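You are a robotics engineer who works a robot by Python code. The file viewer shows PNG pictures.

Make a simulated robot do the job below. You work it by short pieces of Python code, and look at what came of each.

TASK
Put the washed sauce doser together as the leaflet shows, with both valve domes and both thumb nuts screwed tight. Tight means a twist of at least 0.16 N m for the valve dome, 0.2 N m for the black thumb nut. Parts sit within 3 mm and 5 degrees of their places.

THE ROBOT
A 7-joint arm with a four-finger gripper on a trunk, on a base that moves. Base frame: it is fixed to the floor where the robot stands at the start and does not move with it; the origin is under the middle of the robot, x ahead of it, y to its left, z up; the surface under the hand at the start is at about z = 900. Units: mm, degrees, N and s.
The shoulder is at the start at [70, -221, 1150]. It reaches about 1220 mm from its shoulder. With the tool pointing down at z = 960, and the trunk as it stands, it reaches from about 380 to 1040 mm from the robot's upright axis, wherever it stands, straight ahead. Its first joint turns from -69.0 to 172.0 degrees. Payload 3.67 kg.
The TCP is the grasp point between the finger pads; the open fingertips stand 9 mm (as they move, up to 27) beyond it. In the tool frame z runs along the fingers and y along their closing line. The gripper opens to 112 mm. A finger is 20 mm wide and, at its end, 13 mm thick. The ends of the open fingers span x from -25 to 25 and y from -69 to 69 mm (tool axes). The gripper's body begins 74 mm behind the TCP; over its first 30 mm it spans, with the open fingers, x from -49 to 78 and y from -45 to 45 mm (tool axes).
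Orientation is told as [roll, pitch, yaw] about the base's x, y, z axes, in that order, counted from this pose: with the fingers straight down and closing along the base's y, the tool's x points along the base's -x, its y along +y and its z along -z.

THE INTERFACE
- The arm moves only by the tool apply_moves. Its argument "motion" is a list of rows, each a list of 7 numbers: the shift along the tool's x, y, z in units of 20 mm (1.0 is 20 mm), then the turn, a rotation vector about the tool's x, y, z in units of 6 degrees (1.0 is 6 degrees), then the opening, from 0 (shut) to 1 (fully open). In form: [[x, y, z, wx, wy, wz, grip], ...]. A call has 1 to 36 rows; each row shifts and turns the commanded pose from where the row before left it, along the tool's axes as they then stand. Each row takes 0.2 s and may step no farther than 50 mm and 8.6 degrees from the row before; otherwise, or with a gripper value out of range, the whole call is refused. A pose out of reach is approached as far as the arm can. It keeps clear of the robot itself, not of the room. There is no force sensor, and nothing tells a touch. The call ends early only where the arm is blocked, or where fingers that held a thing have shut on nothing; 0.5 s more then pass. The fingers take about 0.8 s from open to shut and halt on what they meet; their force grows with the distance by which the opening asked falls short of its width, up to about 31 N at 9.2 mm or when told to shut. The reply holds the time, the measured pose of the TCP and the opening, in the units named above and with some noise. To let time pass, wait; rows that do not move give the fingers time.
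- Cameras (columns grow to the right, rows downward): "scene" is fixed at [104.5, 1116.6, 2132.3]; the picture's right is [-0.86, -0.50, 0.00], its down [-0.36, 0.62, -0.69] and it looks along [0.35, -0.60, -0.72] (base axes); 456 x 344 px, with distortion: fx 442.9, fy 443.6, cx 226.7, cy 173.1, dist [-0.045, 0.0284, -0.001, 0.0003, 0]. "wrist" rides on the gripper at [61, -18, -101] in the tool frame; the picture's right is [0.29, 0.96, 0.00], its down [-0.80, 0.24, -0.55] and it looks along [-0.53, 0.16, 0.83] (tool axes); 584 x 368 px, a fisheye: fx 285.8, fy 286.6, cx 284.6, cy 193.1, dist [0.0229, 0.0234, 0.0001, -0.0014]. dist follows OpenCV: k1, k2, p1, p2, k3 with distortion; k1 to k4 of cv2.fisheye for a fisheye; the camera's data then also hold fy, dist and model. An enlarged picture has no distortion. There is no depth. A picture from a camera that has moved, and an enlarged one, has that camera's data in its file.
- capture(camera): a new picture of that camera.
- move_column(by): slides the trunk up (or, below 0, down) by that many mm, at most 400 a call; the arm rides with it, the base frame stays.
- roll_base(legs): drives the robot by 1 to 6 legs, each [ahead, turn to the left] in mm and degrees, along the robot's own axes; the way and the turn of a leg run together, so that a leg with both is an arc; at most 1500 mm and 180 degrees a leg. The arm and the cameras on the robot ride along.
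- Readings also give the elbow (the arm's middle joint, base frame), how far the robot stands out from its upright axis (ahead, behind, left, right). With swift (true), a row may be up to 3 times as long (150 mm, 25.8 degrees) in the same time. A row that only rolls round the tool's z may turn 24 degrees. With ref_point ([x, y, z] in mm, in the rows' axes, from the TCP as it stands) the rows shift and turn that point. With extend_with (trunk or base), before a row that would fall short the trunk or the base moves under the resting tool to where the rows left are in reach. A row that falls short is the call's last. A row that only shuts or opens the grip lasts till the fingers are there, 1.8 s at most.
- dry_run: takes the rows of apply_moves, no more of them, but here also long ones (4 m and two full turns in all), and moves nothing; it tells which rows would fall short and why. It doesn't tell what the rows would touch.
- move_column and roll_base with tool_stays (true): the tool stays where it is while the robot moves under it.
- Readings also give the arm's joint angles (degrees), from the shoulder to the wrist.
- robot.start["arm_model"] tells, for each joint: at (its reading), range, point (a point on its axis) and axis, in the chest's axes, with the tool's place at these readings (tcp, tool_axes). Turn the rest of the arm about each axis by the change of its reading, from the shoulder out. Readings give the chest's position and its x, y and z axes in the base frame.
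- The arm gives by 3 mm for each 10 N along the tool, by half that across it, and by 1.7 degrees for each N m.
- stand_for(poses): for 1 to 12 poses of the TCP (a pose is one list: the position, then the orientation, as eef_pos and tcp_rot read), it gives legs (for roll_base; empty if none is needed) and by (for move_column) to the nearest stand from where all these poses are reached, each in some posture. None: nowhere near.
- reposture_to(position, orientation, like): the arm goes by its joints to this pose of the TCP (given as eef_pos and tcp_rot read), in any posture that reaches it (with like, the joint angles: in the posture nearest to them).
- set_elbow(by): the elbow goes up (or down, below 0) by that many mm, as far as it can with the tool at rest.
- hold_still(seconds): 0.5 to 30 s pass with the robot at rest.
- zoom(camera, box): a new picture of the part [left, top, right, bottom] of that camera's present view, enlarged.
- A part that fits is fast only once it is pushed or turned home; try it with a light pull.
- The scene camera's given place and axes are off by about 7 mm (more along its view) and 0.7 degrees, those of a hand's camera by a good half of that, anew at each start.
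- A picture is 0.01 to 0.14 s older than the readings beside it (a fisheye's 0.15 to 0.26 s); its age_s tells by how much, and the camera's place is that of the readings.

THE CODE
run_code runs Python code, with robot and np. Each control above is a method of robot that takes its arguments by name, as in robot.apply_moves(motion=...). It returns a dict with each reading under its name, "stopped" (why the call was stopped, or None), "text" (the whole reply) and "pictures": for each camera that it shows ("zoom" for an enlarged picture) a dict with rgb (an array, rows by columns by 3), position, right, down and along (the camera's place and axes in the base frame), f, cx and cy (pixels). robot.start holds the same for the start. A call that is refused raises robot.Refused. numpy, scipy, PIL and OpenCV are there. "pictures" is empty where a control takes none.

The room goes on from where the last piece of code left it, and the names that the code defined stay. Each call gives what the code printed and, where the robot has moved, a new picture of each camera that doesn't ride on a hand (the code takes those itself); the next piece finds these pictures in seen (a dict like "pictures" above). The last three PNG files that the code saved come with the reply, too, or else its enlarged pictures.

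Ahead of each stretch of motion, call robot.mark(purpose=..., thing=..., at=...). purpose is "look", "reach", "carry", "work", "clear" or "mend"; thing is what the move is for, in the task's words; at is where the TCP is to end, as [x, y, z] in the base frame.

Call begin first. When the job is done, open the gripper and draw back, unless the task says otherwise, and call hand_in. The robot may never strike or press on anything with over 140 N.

Request:
begin()

```text
The code runs in /workdir/runs/start0.
time: 0.0
eef_pos: [478.6, -501.0, 1233.1]
tcp_rot: [0.0, 0.0, 0.1]
grip_width: 112.0
joint angles: [169.6, -8.4, -43.6, 117.7, 15.1, -61.3, -50.0]
elbow: [190.1, -169.7, 1651.7]
trunk travel left (down, up): [-598.0, 242.0]
robot x, y, heading: [-1.9, -0.3, -0.1]
stands out: [545.0, 280.0, 300.0, 579.0]
chest position: [0.3, -0.5, 1148.8]
chest axes: [[1.0, 0.0, -0.0001], [0.0, 1.0, 0.0003], [0.0001, -0.0003, 1.0]]
at 0 s; pictures: scene
```

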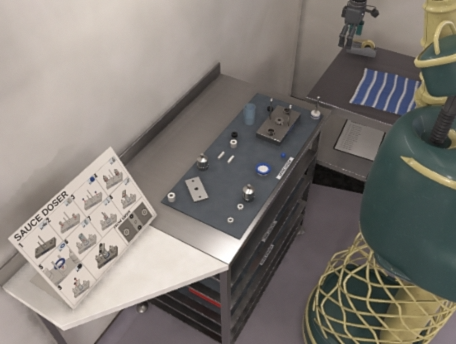

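```python
from PIL import Image
print(robot.start.keys())
print(robot.start['text'])
print(robot.start['arm_model'])
def save(p,name,scale=1):
    im=Image.fromarray(p['rgb'])
    if scale!=1: im=im.resize((int(im.width*scale),int(im.height*scale)),Image.LANCZOS)
    im.save(name)
r=robot.zoom(camera='scene',box=[0,140,170,315]); z=r['pictures']['zoom']; print({k:v for k,v in z.items() if k!='rgb'}, z['rgb'].shape)
save(z,'a.png',2)
r=robot.zoom(camera='scene',box=[150,85,330,240]); z=r['pictures']['zoom']; save(z,'b.png',2)
r=robot.capture(camera='wrist'); z=r['pictures']['wrist']; save(z,'c.png',2);print({k:v for k,v in z.items() if k!='rgb'}, z['rgb'].shape)
```

```text
dict_keys(['stopped', 'text', 'time', 'eef_pos', 'tcp_rot', 'grip_width', 'joint angles', 'elbow', 'trunk travel left (down, up)', 'robot x, y, heading', 'stands out', 'chest position', 'chest axes', 'pictures', 'arm_model'])
time: 0.0
eef_pos: [478.6, -501.0, 1233.1]
tcp_rot: [0.0, 0.0, 0.1]
grip_width: 112.0
joint angles: [169.6, -8.4, -43.6, 117.7, 15.1, -61.3, -50.0]
elbow: [190.1, -169.7, 1651.7]
trunk travel left (down, up): [-598.0, 242.0]
robot x, y, heading: [-1.9, -0.3, -0.1]
stands out: [545.0, 280.0, 300.0, 579.0]
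chest position: [0.3, -0.5, 1148.8]
chest axes: [[1.0, 0.0, -0.0001], [0.0, 1.0, 0.0003], [0.0001, -0.0003, 1.0]]
{'at': [169.6, -8.39, -43.61, 117.67, 15.11, -61.3, -50.02], 'range': [[-66.0, 170.0], [-23.0, 147.0], [-147.0, 147.0], [2.0, 144.0], [-164.0, 164.0], [-115.0, 115.0], [-172.0, 172.0]], 'point': [[69.9, -135.8, 0.1], [69.9, -221.1, 0.2], [97.7, -198.3, 152.0], [189.4, -170.0, 505.0], [294.2, -280.1, 462.3], [478.3, -499.5, 305.7], [478.3, -499.5, 250.7]], 'axis': [[0.0, -1.0, 0.0003], [0.9836, -0.0001, -0.1805], [0.1786, 0.1462, 0.973], [0.6594, 0.7162, -0.2286], [0.5639, -0.6723, -0.4797], [-0.7662, -0.6426, 0.0], [0.0004, -0.0004, -1.0]], 'slides': [False, False, False, False, False, False, False], 'tcp': [478.3, -499.6, 84.2], 'tool_axes': [[-1.0, -0.0001, -0.0004], [-0.0001, 1.0, -0.0004], [0.0004, -0.0004, -1.0]]}
{'position': array([ 104.5, 1116.6, 2132.3]), 'right': array([-0.864 , -0.5034,  0.    ]), 'down': array([-0.364 ,  0.6248, -0.6907]), 'along': array([ 0.3478, -0.5968, -0.7231]), 'f': 867.3, 'cx': 460.6, 'cy': 65.1, 'age_s': 0.019} (347, 456, 3)
{'position': array([ 417.3, -519. , 1335.5]), 'right': array([-2.904e-01,  9.569e-01,  8.000e-04]), 'down': array([0.7968, 0.2413, 0.554 ]), 'along': array([ 0.5299,  0.1615, -0.8325]), 'f': 285.8, 'cx': 284.6, 'cy': 193.1, 'fy': 286.6, 'dist': array([ 0.0229,  0.0234,  0.0001, -0.0014]), 'model': 'fisheye', 'age_s': 0.169} (368, 584, 3)
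at 0 s; pictures: a.png, b.png, c.png
```

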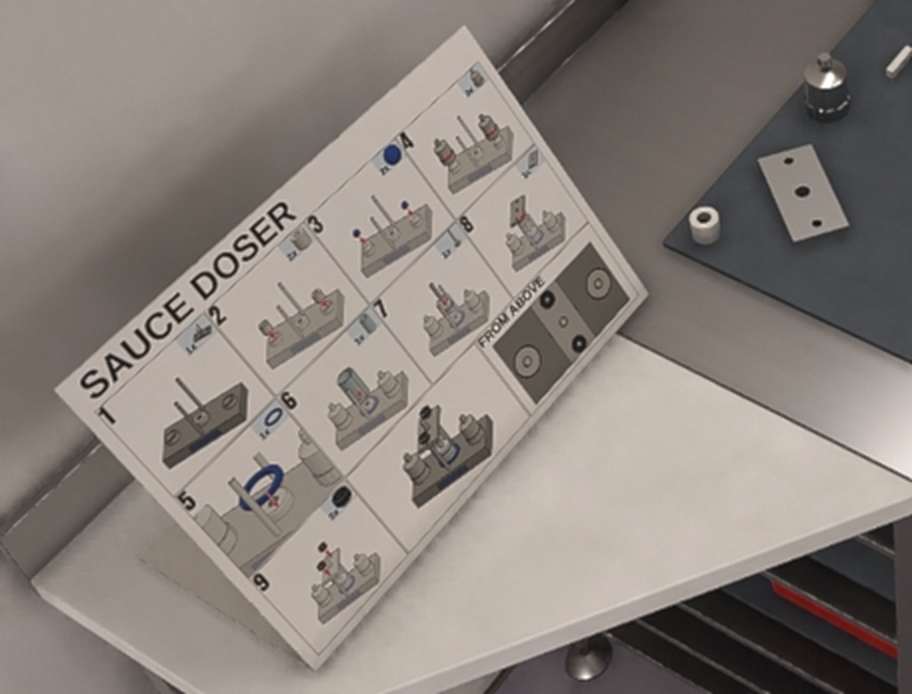

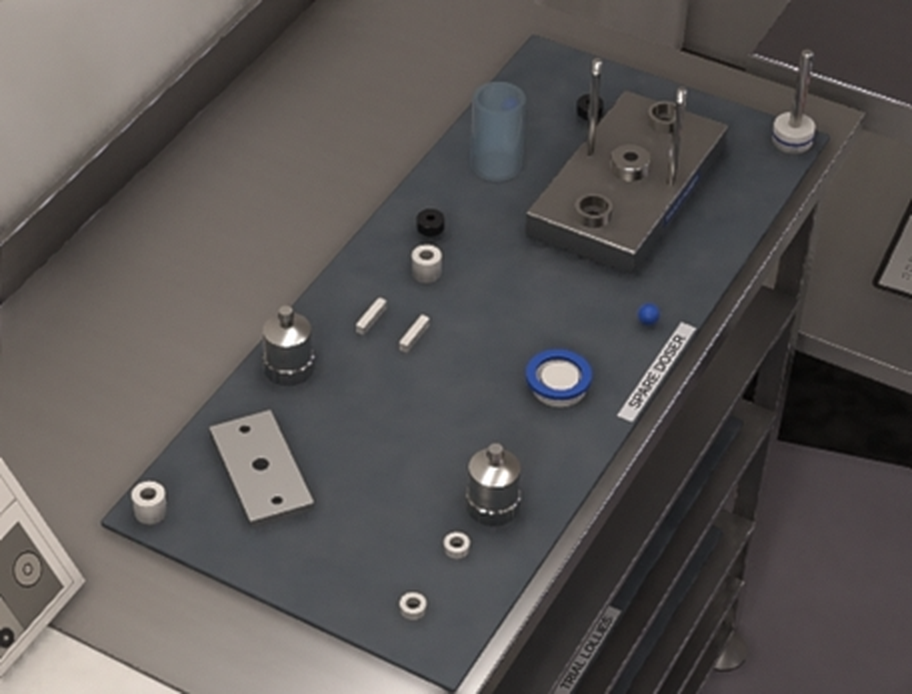

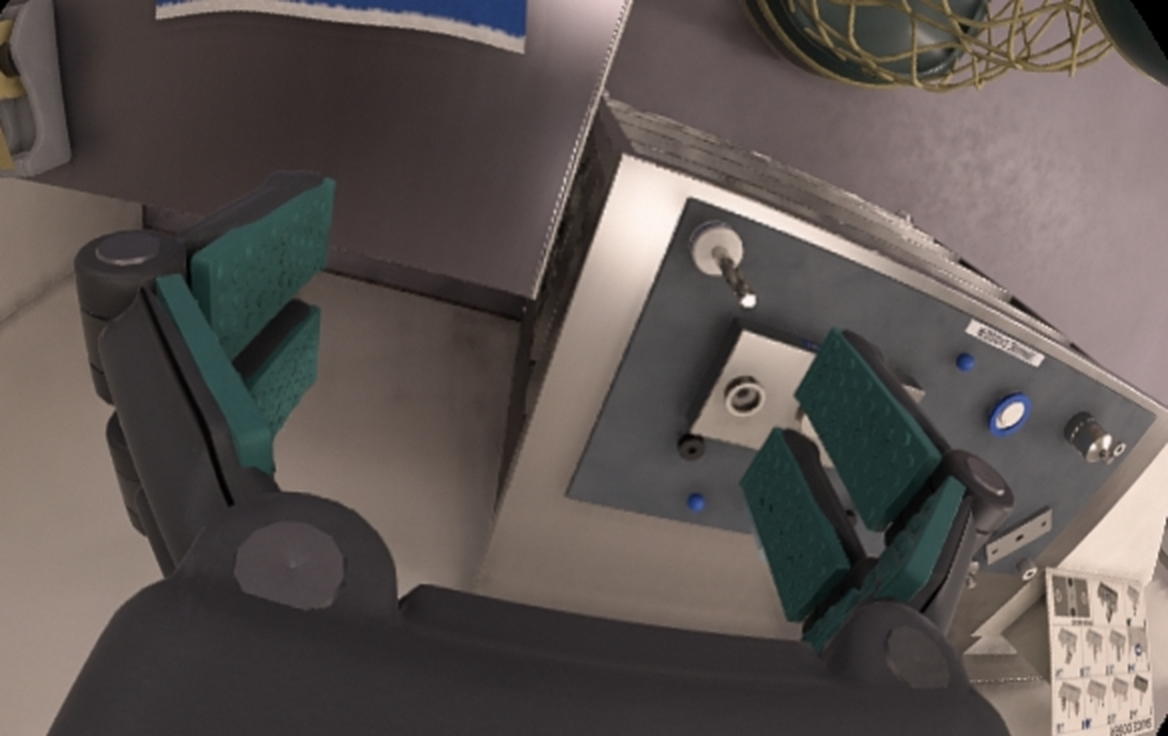

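```python
import cv2
def proj(p,P):
    P=np.atleast_2d(np.array(P,float))-p['position']
    R=camR(p)
    c=P@R
    if p.get('model')=='fisheye':
        K=np.array([[p['f'],0,p['cx']],[0,p.get('fy',p['f']),p['cy']],[0,0,1]])
        x=c[:,0];y=c[:,1];z=c[:,2]
        r=np.hypot(x,y)+1e-12; th=np.arctan2(r,z); k=p['dist']
        td=th*(1+k[0]*th**2+k[1]*th**4+k[2]*th**6+k[3]*th**8)
        return np.stack([p['f']*td*x/r+p['cx'],p['fy']*td*y/r+p['cy']],1)
    x=c[:,0]/c[:,2];y=c[:,1]/c[:,2]
    if 'dist' in p:
        k1,k2,p1,p2,k3=p['dist']; r2=x*x+y*y; d=1+k1*r2+k2*r2**2+k3*r2**3
        x,y=x*d+2*p1*x*y+p2*(r2+2*x*x), y*d+p1*(r2+2*y*y)+2*p2*x*y
    return np.stack([p['f']*x+p['cx'],p.get('fy',p['f'])*y+p['cy']],1)
def camR(p):
    R=np.stack([p['right'],p['down'],p['along']],1)
    u,s,vt=np.linalg.svd(R); return u@vt
def ray(p,uv):
    K=np.array([[p['f'],0,p['cx']],[0,p.get('fy',p['f']),p['cy']],[0,0,1]],float)
    pt=np.array(uv,float).reshape(1,1,2)
    if p.get('model')=='fisheye': n=cv2.fisheye.undistortPoints(pt,K,np.array(p['dist'],float))[0,0]
    elif 'dist' in p: n=cv2.undistortPoints(pt,K,np.array(p['dist'],float))[0,0]
    else: n=np.array([(uv[0]-p['cx'])/p['f'],(uv[1]-p['cy'])/p.get('fy',p['f'])])
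    d=camR(p)@np.array([n[0],n[1],1]); return d/np.linalg.norm(d)
def onz(p,uv,z):
    d=ray(p,uv); return p['position']+d*(z-p['position'][2])/d[2]
def zoom(cam,box): return robot.zoom(camera=cam,box=[int(round(b)) for b in box])['pictures']['zoom']
S0=robot.start['pictures']['scene']
# mosaic at 6x in an undistorted scene picture
def mosaic(box,n=1):
    F=443*6
    big=np.zeros((344*6,456*6,3)); w=np.zeros((344*6,456*6,1))
    for y in range(box[1],box[3]-10,50):
        for x in range(box[0],box[2]-10,66):
          for i in range(n):
            z=zoom('scene',[x,y,x+76,y+57])
            s=F/z['f']
            M=np.array([[s,0,226.7*6-s*z['cx']],[0,s,173.1*6-s*z['cy']]])
            big+=cv2.warpAffine(z['rgb'].astype(np.float32),M,(456*6,344*6),flags=cv2.INTER_LINEAR)
            w+=cv2.warpAffine(np.ones(z['rgb'].shape[:2],np.float32),M,(456*6,344*6),flags=cv2.INTER_LINEAR)[...,None]
    out=dict(z); out['rgb']=np.clip(big/np.maximum(w,1e-3),0,255).astype(np.uint8); out['f']=F; out['cx']=226.7*6; out['cy']=173.1*6
    return out
ML=mosaic([0,140,170,315],2)
Image.fromarray(ML['rgb'][830:1900,0:1050]).save('a.png')
```

```text
Traceback (most recent call last):
  File "code2", line 45, in <module>
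    ML=mosaic([0,140,170,315],2)
  File "code2", line 38, in mosaic
    z=zoom('scene',[x,y,x+76,y+57])
  File "code2", line 29, in zoom
    def zoom(cam,box): return robot.zoom(camera=cam,box=[int(round(b)) for b in box])['pictures']['zoom']
                              ~~~~~~~~~~^^^^^^^^^^^^^^^^^^^^^^^^^^^^^^^^^^^^^^^^^^^^^
Refused: 347 is not a number from 0 to 344
at 0 s; pictures: 020_zoom.png, 021_zoom.png, 022_zoom.png
```

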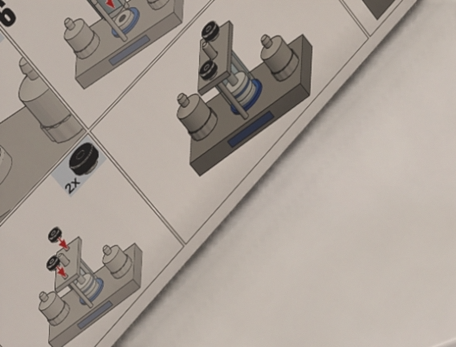

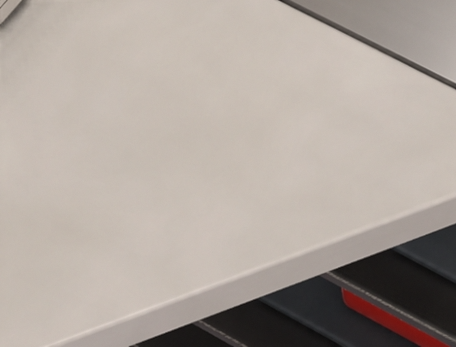

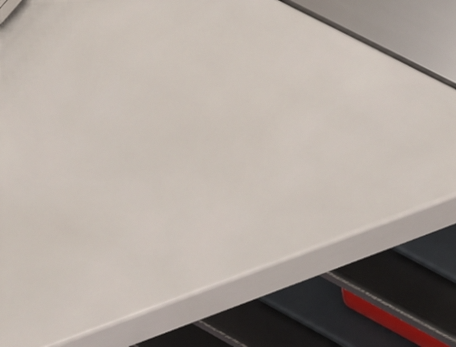

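```python
def mosaic(box,n=1):
    F=443*6
    big=np.zeros((344*6,456*6,3)); w=np.zeros((344*6,456*6,1))
    for y in range(box[1],box[3]-10,48):
        for x in range(box[0],box[2]-10,64):
          y=min(y,344-57); x=min(x,456-76)
          for i in range(n):
            z=zoom('scene',[x,y,x+76,y+57])
            s=F/z['f']
            M=np.array([[s,0,226.7*6-s*z['cx']],[0,s,173.1*6-s*z['cy']]])
            big+=cv2.warpAffine(z['rgb'].astype(np.float32),M,(456*6,344*6),flags=cv2.INTER_LINEAR)
            w+=cv2.warpAffine(np.ones(z['rgb'].shape[:2],np.float32),M,(456*6,344*6),flags=cv2.INTER_LINEAR)[...,None]
    out=dict(z); out['rgb']=np.clip(big/np.maximum(w,1e-3),0,255).astype(np.uint8); out['f']=F; out['cx']=226.7*6; out['cy']=173.1*6
    return out
ML=mosaic([0,140,170,315],2)
Image.fromarray(ML['rgb'][830:1900,0:1050]).save('a.png')
MS=mosaic([150,85,335,245],3)
Image.fromarray(MS['rgb'][510:1470,930:1990]).save('b.png')
```

```text
at 0 s; pictures: a.png, b.png
```

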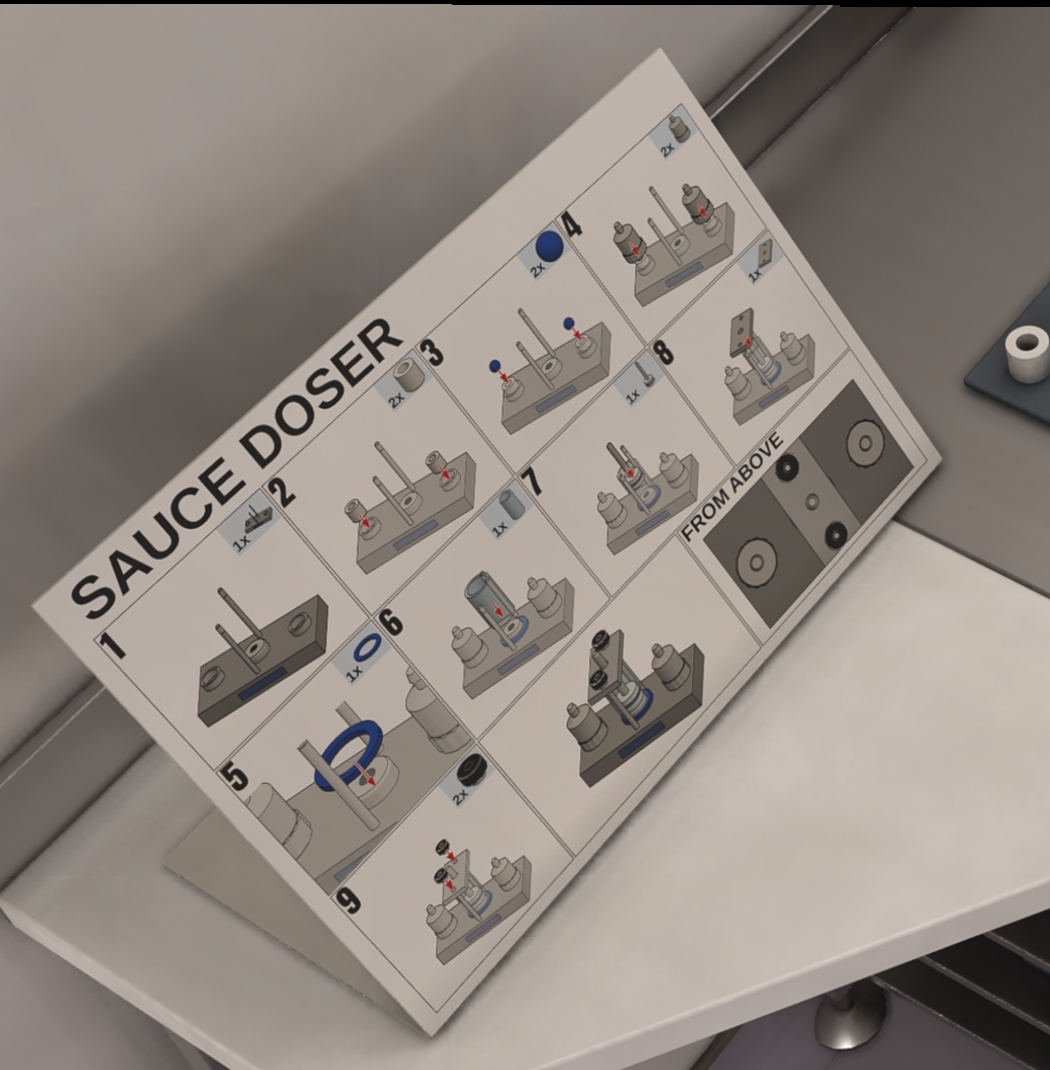

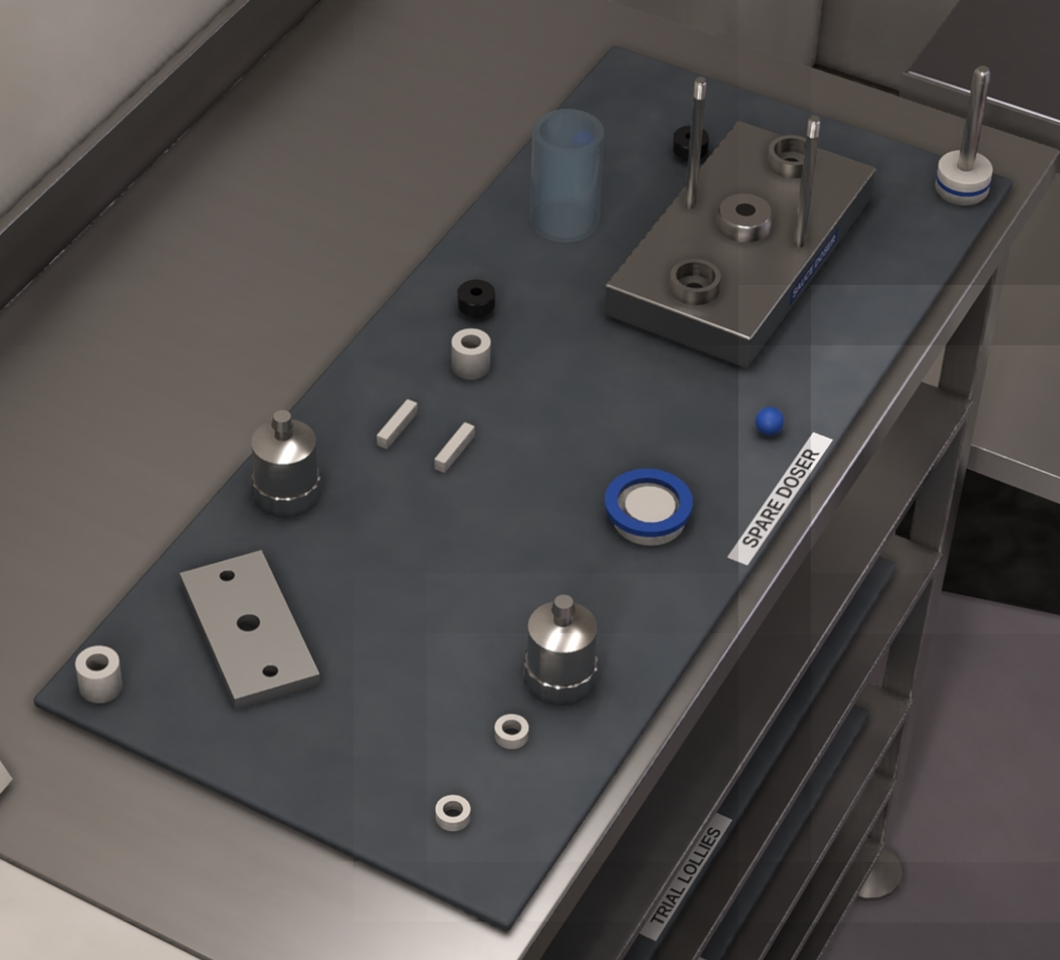

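```python
src=np.float32([[32,605],[660,47],[940,458],[431,1035]])+np.float32([0,830])
W,H=2100,1500
Hm=cv2.getPerspectiveTransform(src,np.float32([[0,0],[W,0],[W,H],[0,H]]))
rect=cv2.warpPerspective(ML['rgb'],Hm,(W,H),flags=cv2.INTER_CUBIC)
Image.fromarray(rect[150:,:1100]).save('a.png'); Image.fromarray(rect[150:,1000:]).save('b.png')
np.set_printoptions(precision=1,suppress=True)
def sp(u,v,z): return onz(MS,(u+930,v+510),z)
for n,(u,v,z) in dict(matA=(35,701,903),matB=(507,927,903),matC=(1012,184,903),matD=(613,45,903),seat1=(471,343,923),seat2=(97,662,923),ball=(769,421,912),ball2=(584,138,912),nut1=(476,293,915),nut2=(690,138,915),ring=(649,499,915),dome1=(286,490,903),dome2=(560,675,903),plate=(248,622,911),w1=(511,727,910),w2=(453,808,910),tube=(565,218,903),piston=(962,188,903),b1=(608,287,928),b2=(750,338,928),b3=(876,170,928),b4=(737,122,928),p1=(695,276,936),p2=(792,152,936),boss=(745,210,940),rod1=(691,207,928),rod2=(801,245,928),bar1=(397,420,910),bar2=(455,444,910)).items(): print(n,sp(u,v,z))
```

```text
matA [829.1 345.9 903. ]
matB [503.4 346.7 903. ]
matC [ 503.9 -412.4  903. ]
matD [ 834.1 -416.5  903. ]
seat1 [749.4 -44.8 923. ]
seat2 [803.2 314.9 923. ]
ball [547.5 -88.1 912. ]
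ball2 [ 794.1 -292.4  912. ]
nut1 [776.  -98.8 915. ]
nut2 [ 724.9 -328.3  915. ]
ring [582.1  18.8 915. ]
dome1 [793.9 119.2 903. ]
dome2 [565.6 168.6 903. ]
plate [748.7 233.6 911. ]
w1 [568.9 224.4 910. ]
w2 [568.5 294.1 910. ]
tube [ 767.5 -214.   903. ]
piston [ 533.6 -389.7  903. ]
b1 [ 693.7 -136.8  928. ]
b2 [ 587.1 -138.8  928. ]
b3 [ 586.2 -347.   928. ]
b4 [ 696.9 -347.2  928. ]
p1 [ 643.6 -168.6  936. ]
p2 [ 643.5 -325.8  936. ]
boss [ 642.7 -245.1  940. ]
rod1 [ 682.7 -242.6  928. ]
rod2 [ 597.9 -244.   928. ]
bar1 [761.4  33.  910. ]
bar2 [716.9  33.3 910. ]
at 0 s; pictures: a.png, b.png
```

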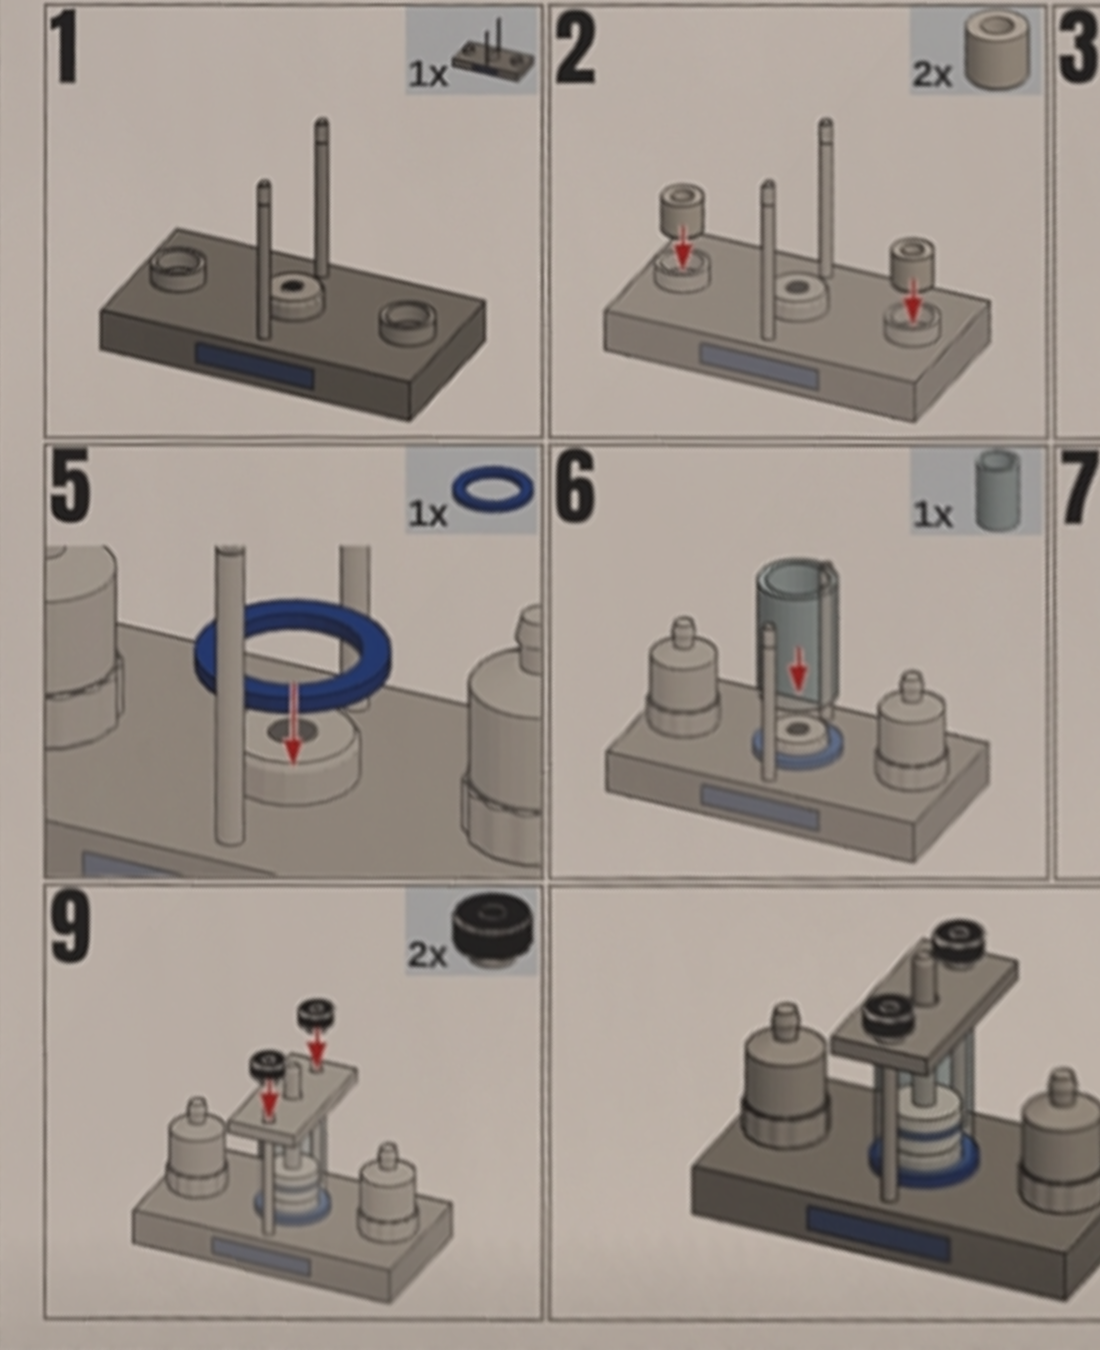

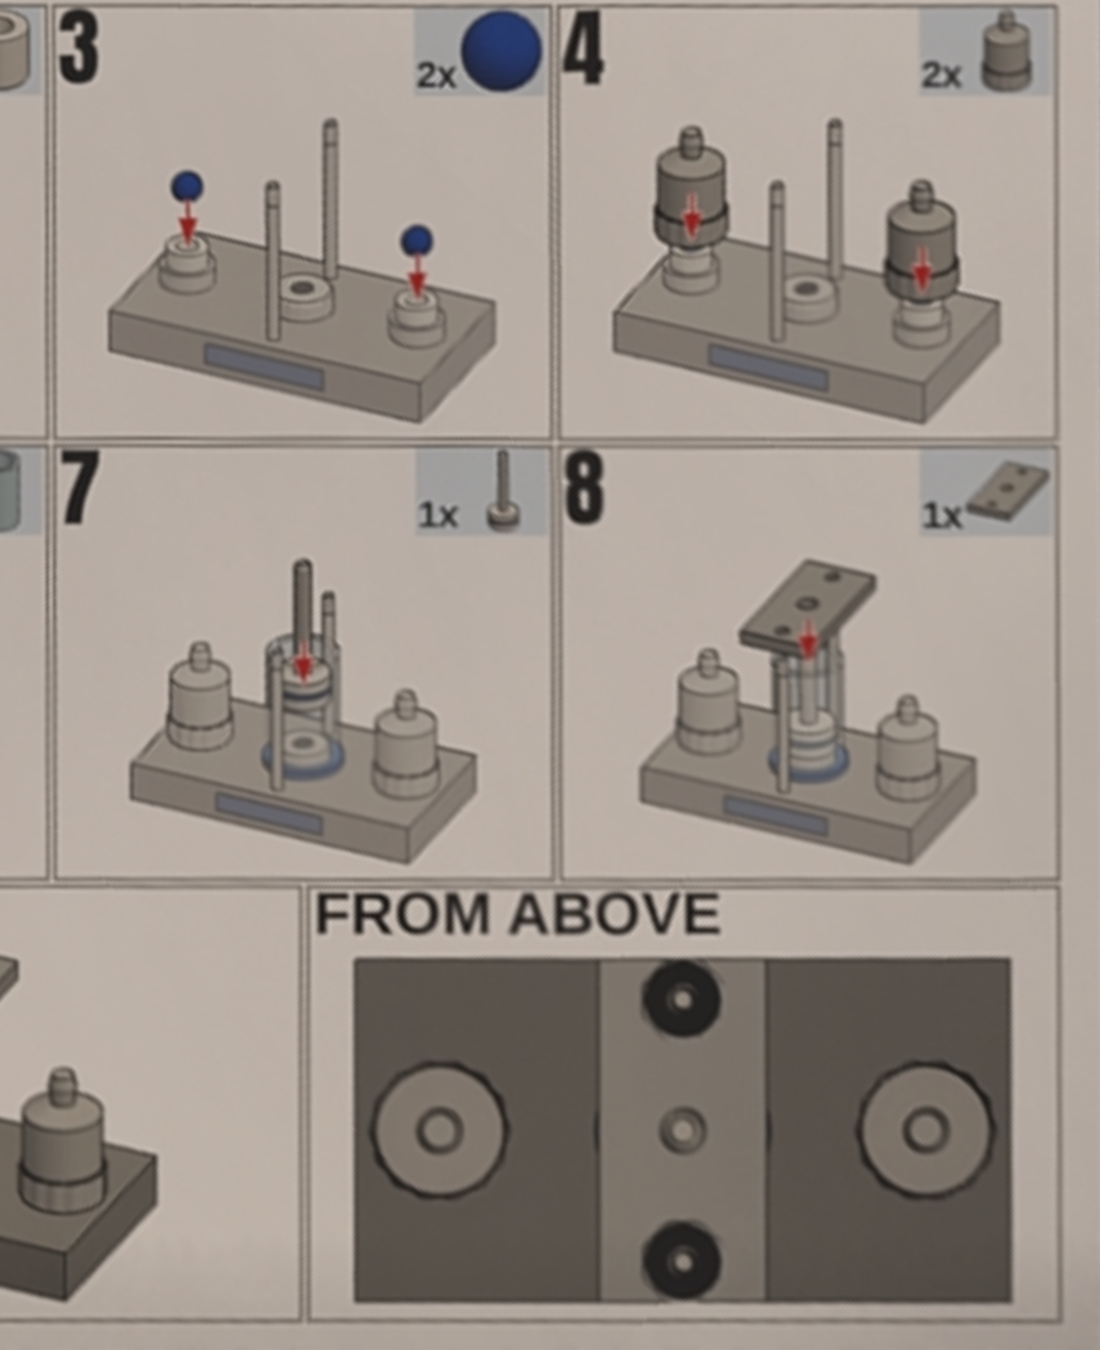

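```python
rs=[robot.capture(camera='wrist') for i in range(8)]
print(rs[0].keys()); print(rs[0]['text'])
for r in rs: 
    p=r['pictures']['wrist']; print(r.get('eef_pos'),r.get('tcp_rot'),r.get('grip_width'),p['position'].tolist(),p['right'].tolist(),p['along'].tolist())
z=zoom('wrist',[320,90,420,170]); save(z,'a.png',2); print({k:(v.tolist() if hasattr(v,'tolist') else v) for k,v in z.items() if k!='rgb'},z['rgb'].shape)
z=zoom('wrist',[320,160,420,265]); save(z,'b.png',2); print({k:(v.tolist() if hasattr(v,'tolist') else v) for k,v in z.items() if k!='rgb'},z['rgb'].shape)
z=zoom('scene',[320,0,396,57]); save(z,'c.png',2)
```

```text
dict_keys(['stopped', 'text', 'taken', 'pictures'])
taken
None None None [417.3, -519.0, 1335.5] [-0.2904, 0.9569, 0.0008] [0.5299, 0.1615, -0.8325]
None None None [417.3, -519.0, 1335.5] [-0.2904, 0.9569, 0.0008] [0.5299, 0.1615, -0.8325]
None None None [417.3, -519.0, 1335.5] [-0.2904, 0.9569, 0.0008] [0.5299, 0.1615, -0.8325]
None None None [417.3, -519.0, 1335.5] [-0.2904, 0.9569, 0.0008] [0.5299, 0.1615, -0.8325]
None None None [417.3, -519.0, 1335.5] [-0.2904, 0.9569, 0.0008] [0.5299, 0.1615, -0.8325]
None None None [417.3, -519.0, 1335.5] [-0.2904, 0.9569, 0.0008] [0.5299, 0.1615, -0.8325]
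None None None [417.3, -519.0, 1335.5] [-0.2904, 0.9569, 0.0008] [0.5299, 0.1615, -0.8325]
None None None [417.3, -519.0, 1335.5] [-0.2904, 0.9569, 0.0008] [0.5299, 0.1615, -0.8325]
{'position': [417.3, -519.0, 1335.5], 'right': [-0.2904, 0.9569, 0.0008], 'down': [0.7968, 0.2413, 0.554], 'along': [0.5299, 0.1615, -0.8325], 'f': 1434.9, 'cx': -179.0, 'cy': 639.6, 'age_s': 0.169} (584, 584, 3)
{'position': [417.3, -519.0, 1335.5], 'right': [-0.2904, 0.9569, 0.0008], 'down': [0.7968, 0.2413, 0.554], 'along': [0.5299, 0.1615, -0.8325], 'f': 1460.5, 'cx': -178.7, 'cy': 181.9, 'age_s': 0.169} (584, 584, 3)
at 0 s; pictures: a.png, b.png, c.png
```

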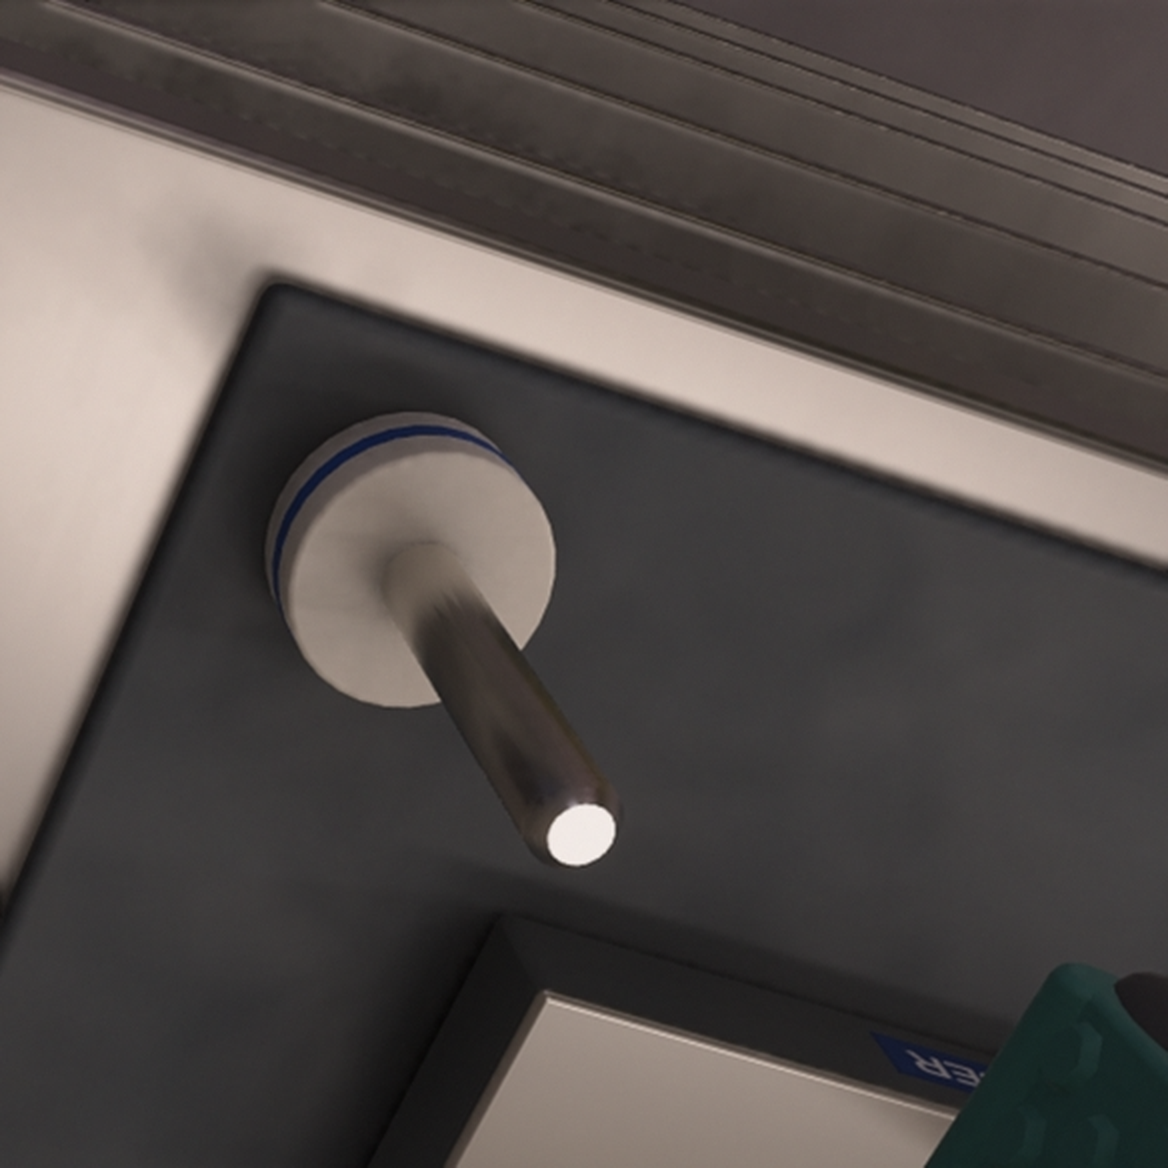

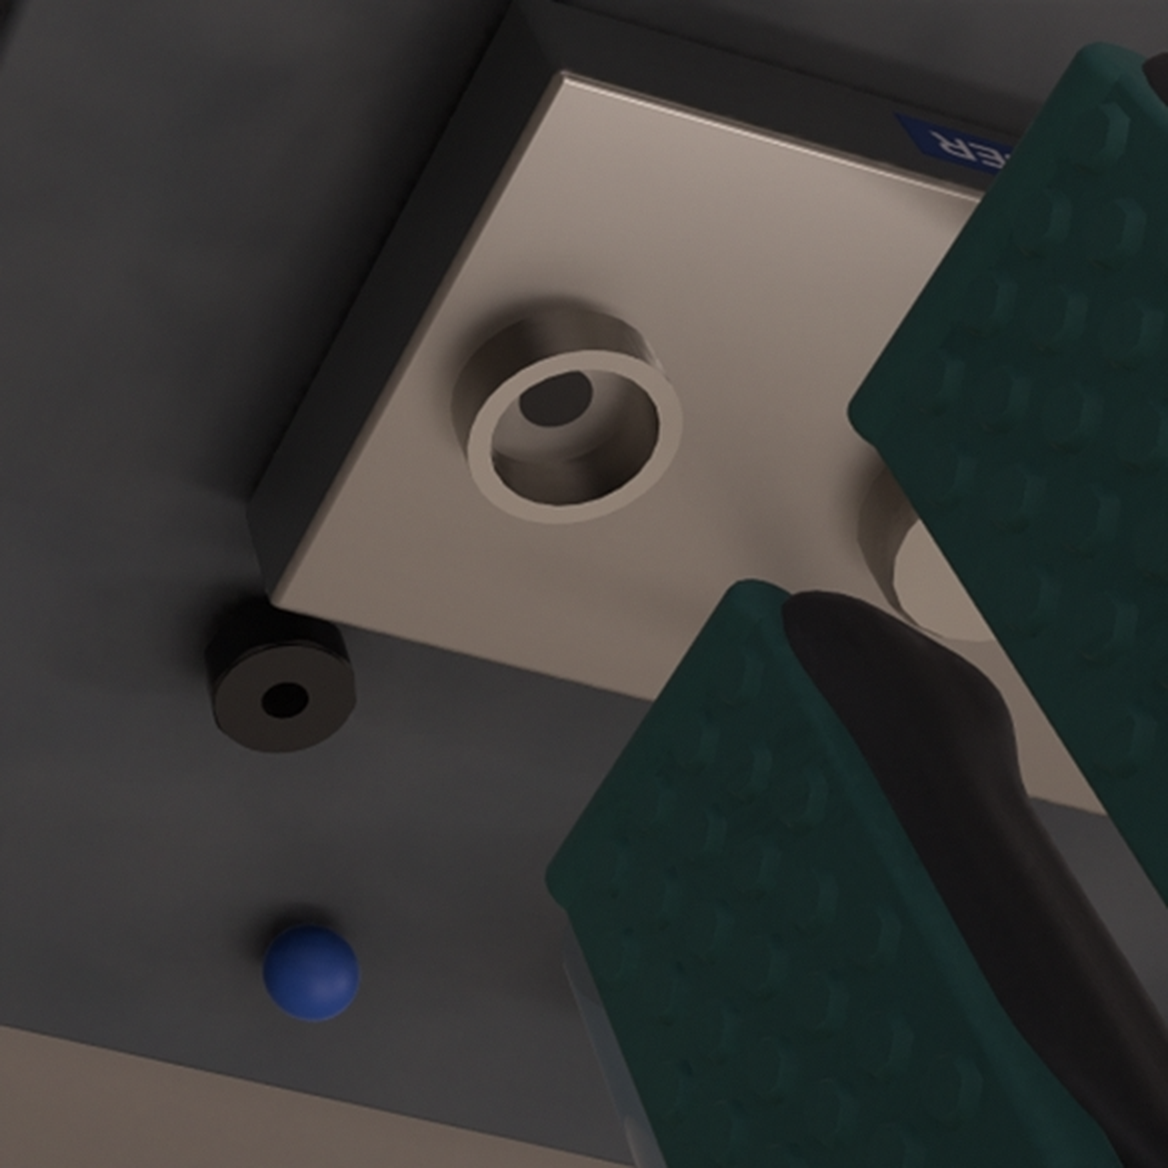

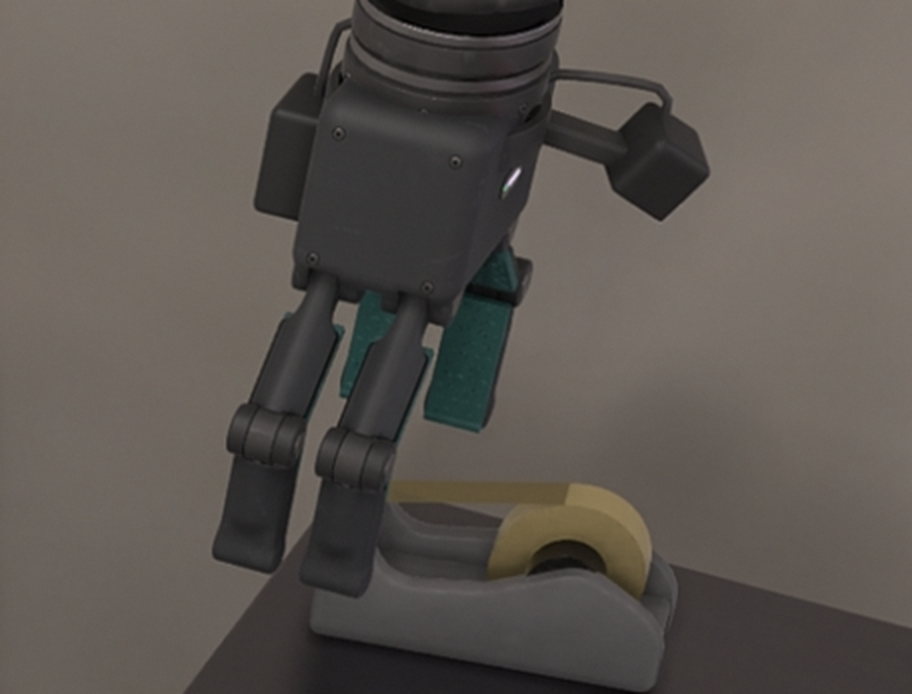

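```python
from scipy.spatial.transform import Rotation as Rot
from scipy.optimize import least_squares
from scipy.ndimage import map_coordinates, gaussian_filter1d, gaussian_filter
np.set_printoptions(precision=2,suppress=True,linewidth=160)
def zavg(cam,box,n=1):
    zs=[zoom(cam,box) for i in range(n)]
    z=dict(zs[0]); z['rgb']=np.mean([q['rgb'].astype(float) for q in zs],0).round().astype(np.uint8); return z
def szoom(P,w=60,n=3):
    u,v=proj(S0,P)[0]; h=w*0.75
    l=int(np.clip(u-w/2,0,456-w)); t=int(np.clip(v-h/2,0,344-h))
    return zavg('scene',[l,t,l+w,t+h],n)
def gam(a,g=0.6): return (255*(a/255.)**g).astype(np.uint8)
def show(z,name,scale=2,g=1.0):
    im=Image.fromarray(gam(z['rgb'],g)); im.resize((int(im.width*scale),int(im.height*scale)),Image.BICUBIC).save(name)
def tile(ims,name,cols=2,scale=1):
    h=max(i.shape[0] for i in ims); w=max(i.shape[1] for i in ims); rows=(len(ims)+cols-1)//cols
    T=np.zeros((h*rows,w*cols,3),np.uint8)
    for k,i in enumerate(ims): T[(k//cols)*h:(k//cols)*h+i.shape[0],(k%cols)*w:(k%cols)*w+i.shape[1]]=i
    im=Image.fromarray(T)
    if scale!=1: im=im.resize((int(im.width*scale),int(im.height*scale)),Image.BICUBIC)
    im.save(name)
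SB=szoom([643,-245,970],70,4); show(SB,'a.png',2.5,0.7)
tile([gam(szoom(P,24,4)['rgb'],0.6) for P in ([582,19,912],[566,169,935],[762,-72,915],[725,-328,915],[794,119,935],[534,-390,915])],'b.png',3)
for n,b,t in (('rod1',(682.7,-242.6),(700,80)),('rod2',(597.9,-244),(814,118)),('piston',(533.6,-389.7),(982,69)),('tube',(767.5,-214),(568,133)),('dome2',(565.6,168.6),(563,602))):
    d=ray(MS,(t[0]+930,t[1]+510)); s=np.dot(np.array(b)-MS['position'][:2],d[:2])/np.dot(d[:2],d[:2]); print(n,MS['position']+s*d)
```

```text
rod1 [ 684.26 -241.94 1038.53]
rod2 [ 600.17 -243.17 1038.09]
piston [ 534.93 -389.32 1009.06]
tube [ 768.15 -213.68  979.65]
dome2 [566.13 168.86 969.08]
at 0 s; pictures: a.png, b.png
```

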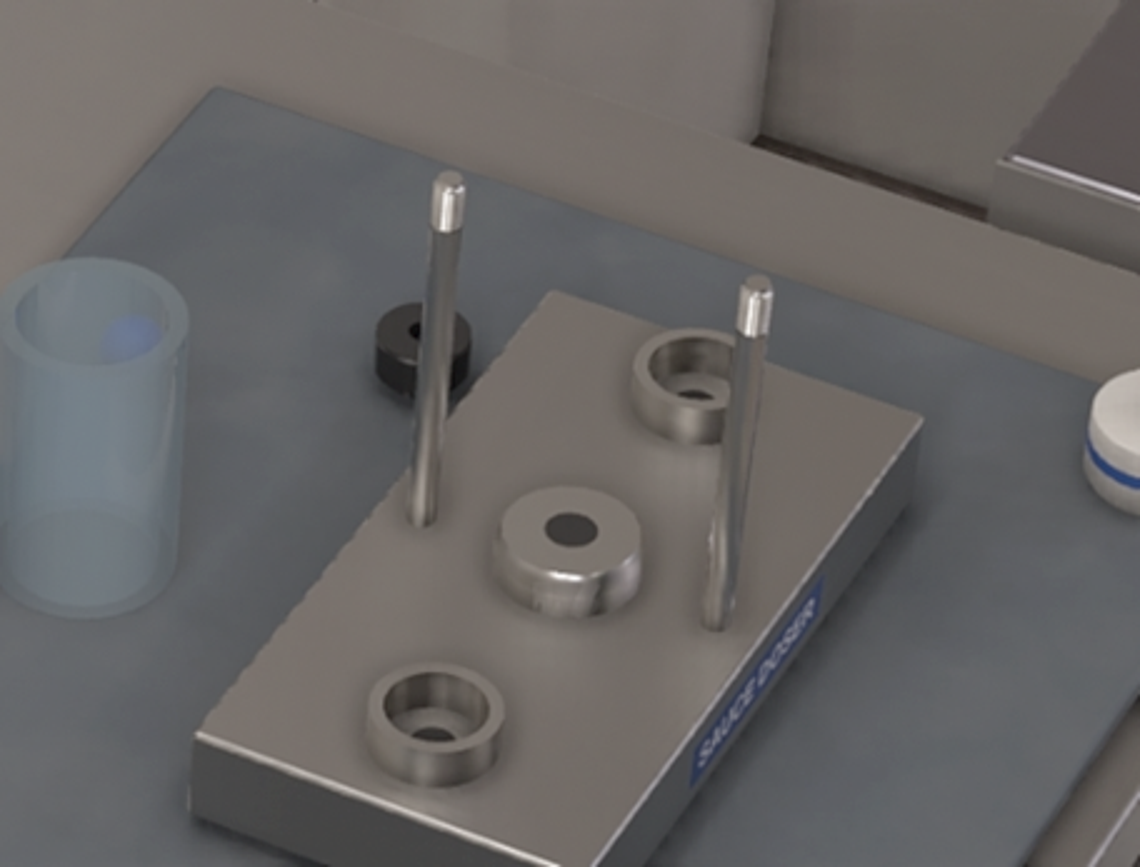

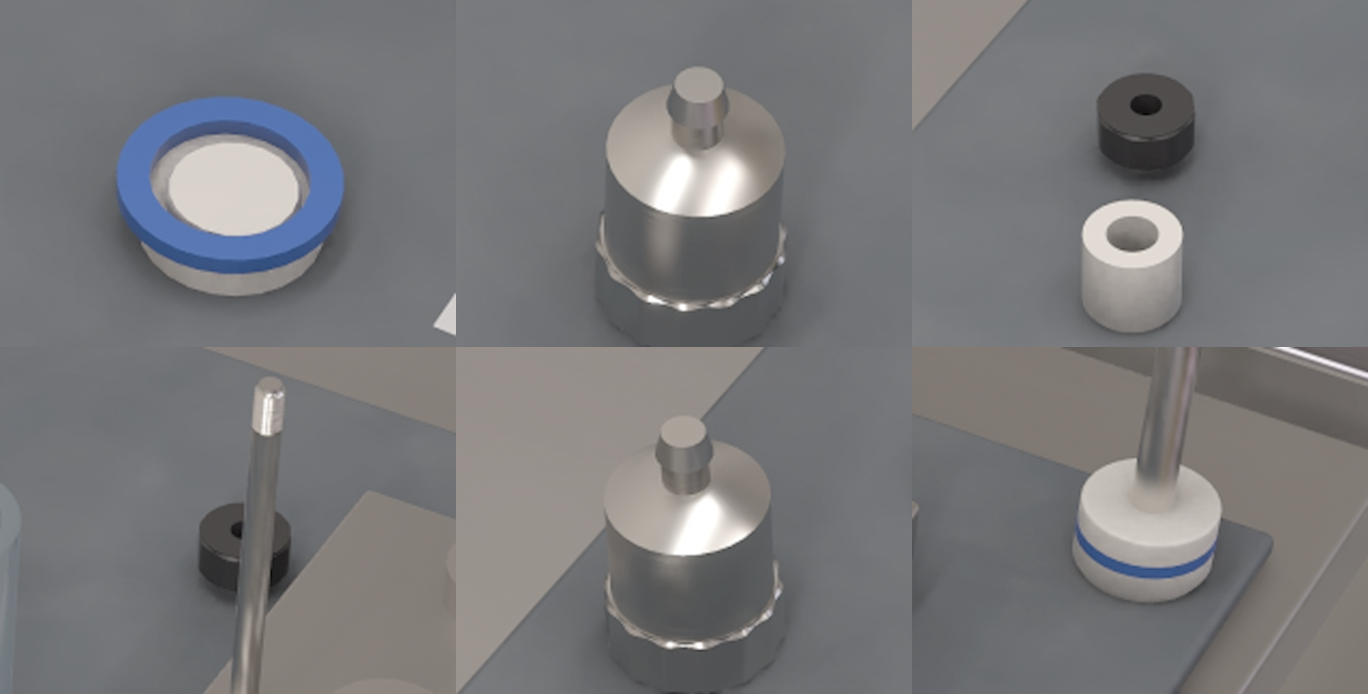

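```python
R0=np.diag([-1.,1,-1])
def Rof(rpy): return Rot.from_euler('xyz',rpy,degrees=True).as_matrix()@R0
def rpyof(R): return Rot.from_matrix(R@R0.T).as_euler('xyz',degrees=True)
W0=robot.capture(camera='wrist')['pictures']['wrist']
def wcap(): return robot.capture(camera='wrist')['pictures']['wrist']
def wzoom(Wp,P,w=90,n=1):
    u,v=proj(Wp,P)[0]
    l=int(np.clip(u-w/2,0,584-w)); t=int(np.clip(v-w/2,0,368-w))
    return zavg('wrist',[l,t,l+w,t+w],n)
Rt=Rof([0,0,0.1]); pt=np.array(robot.start['eef_pos'])
print(Rt.T@camR(W0), Rt.T@(W0['position']-pt))
ims=[];FZ0={}
for s in (-1,1):
    z=wzoom(W0,pt+Rt@np.array([0,56*s,0]),130,3); FZ0[s]=z
    im=cv2.resize(gam(z['rgb'],0.6),None,fx=2,fy=2,interpolation=cv2.INTER_CUBIC)
    for x0,x1 in ((-25,-5),(5,25)):
        q=proj(z,[pt+Rt@np.array(c) for c in ([x0,56*s,-30],[x0,56*s,9],[x1,56*s,9],[x1,56*s,-30])])
        cv2.polylines(im,[np.int32((q+.5)*2)],False,(255,0,0),1)
    Image.fromarray(im).save('a.png' if s<0 else 'b.png')
```

```text
[[ 0.29 -0.8  -0.53]
 [ 0.96  0.24  0.16]
 [-0.   -0.55  0.83]] [  61.33  -17.89 -102.4 ]
at 0 s; pictures: a.png, b.png
```

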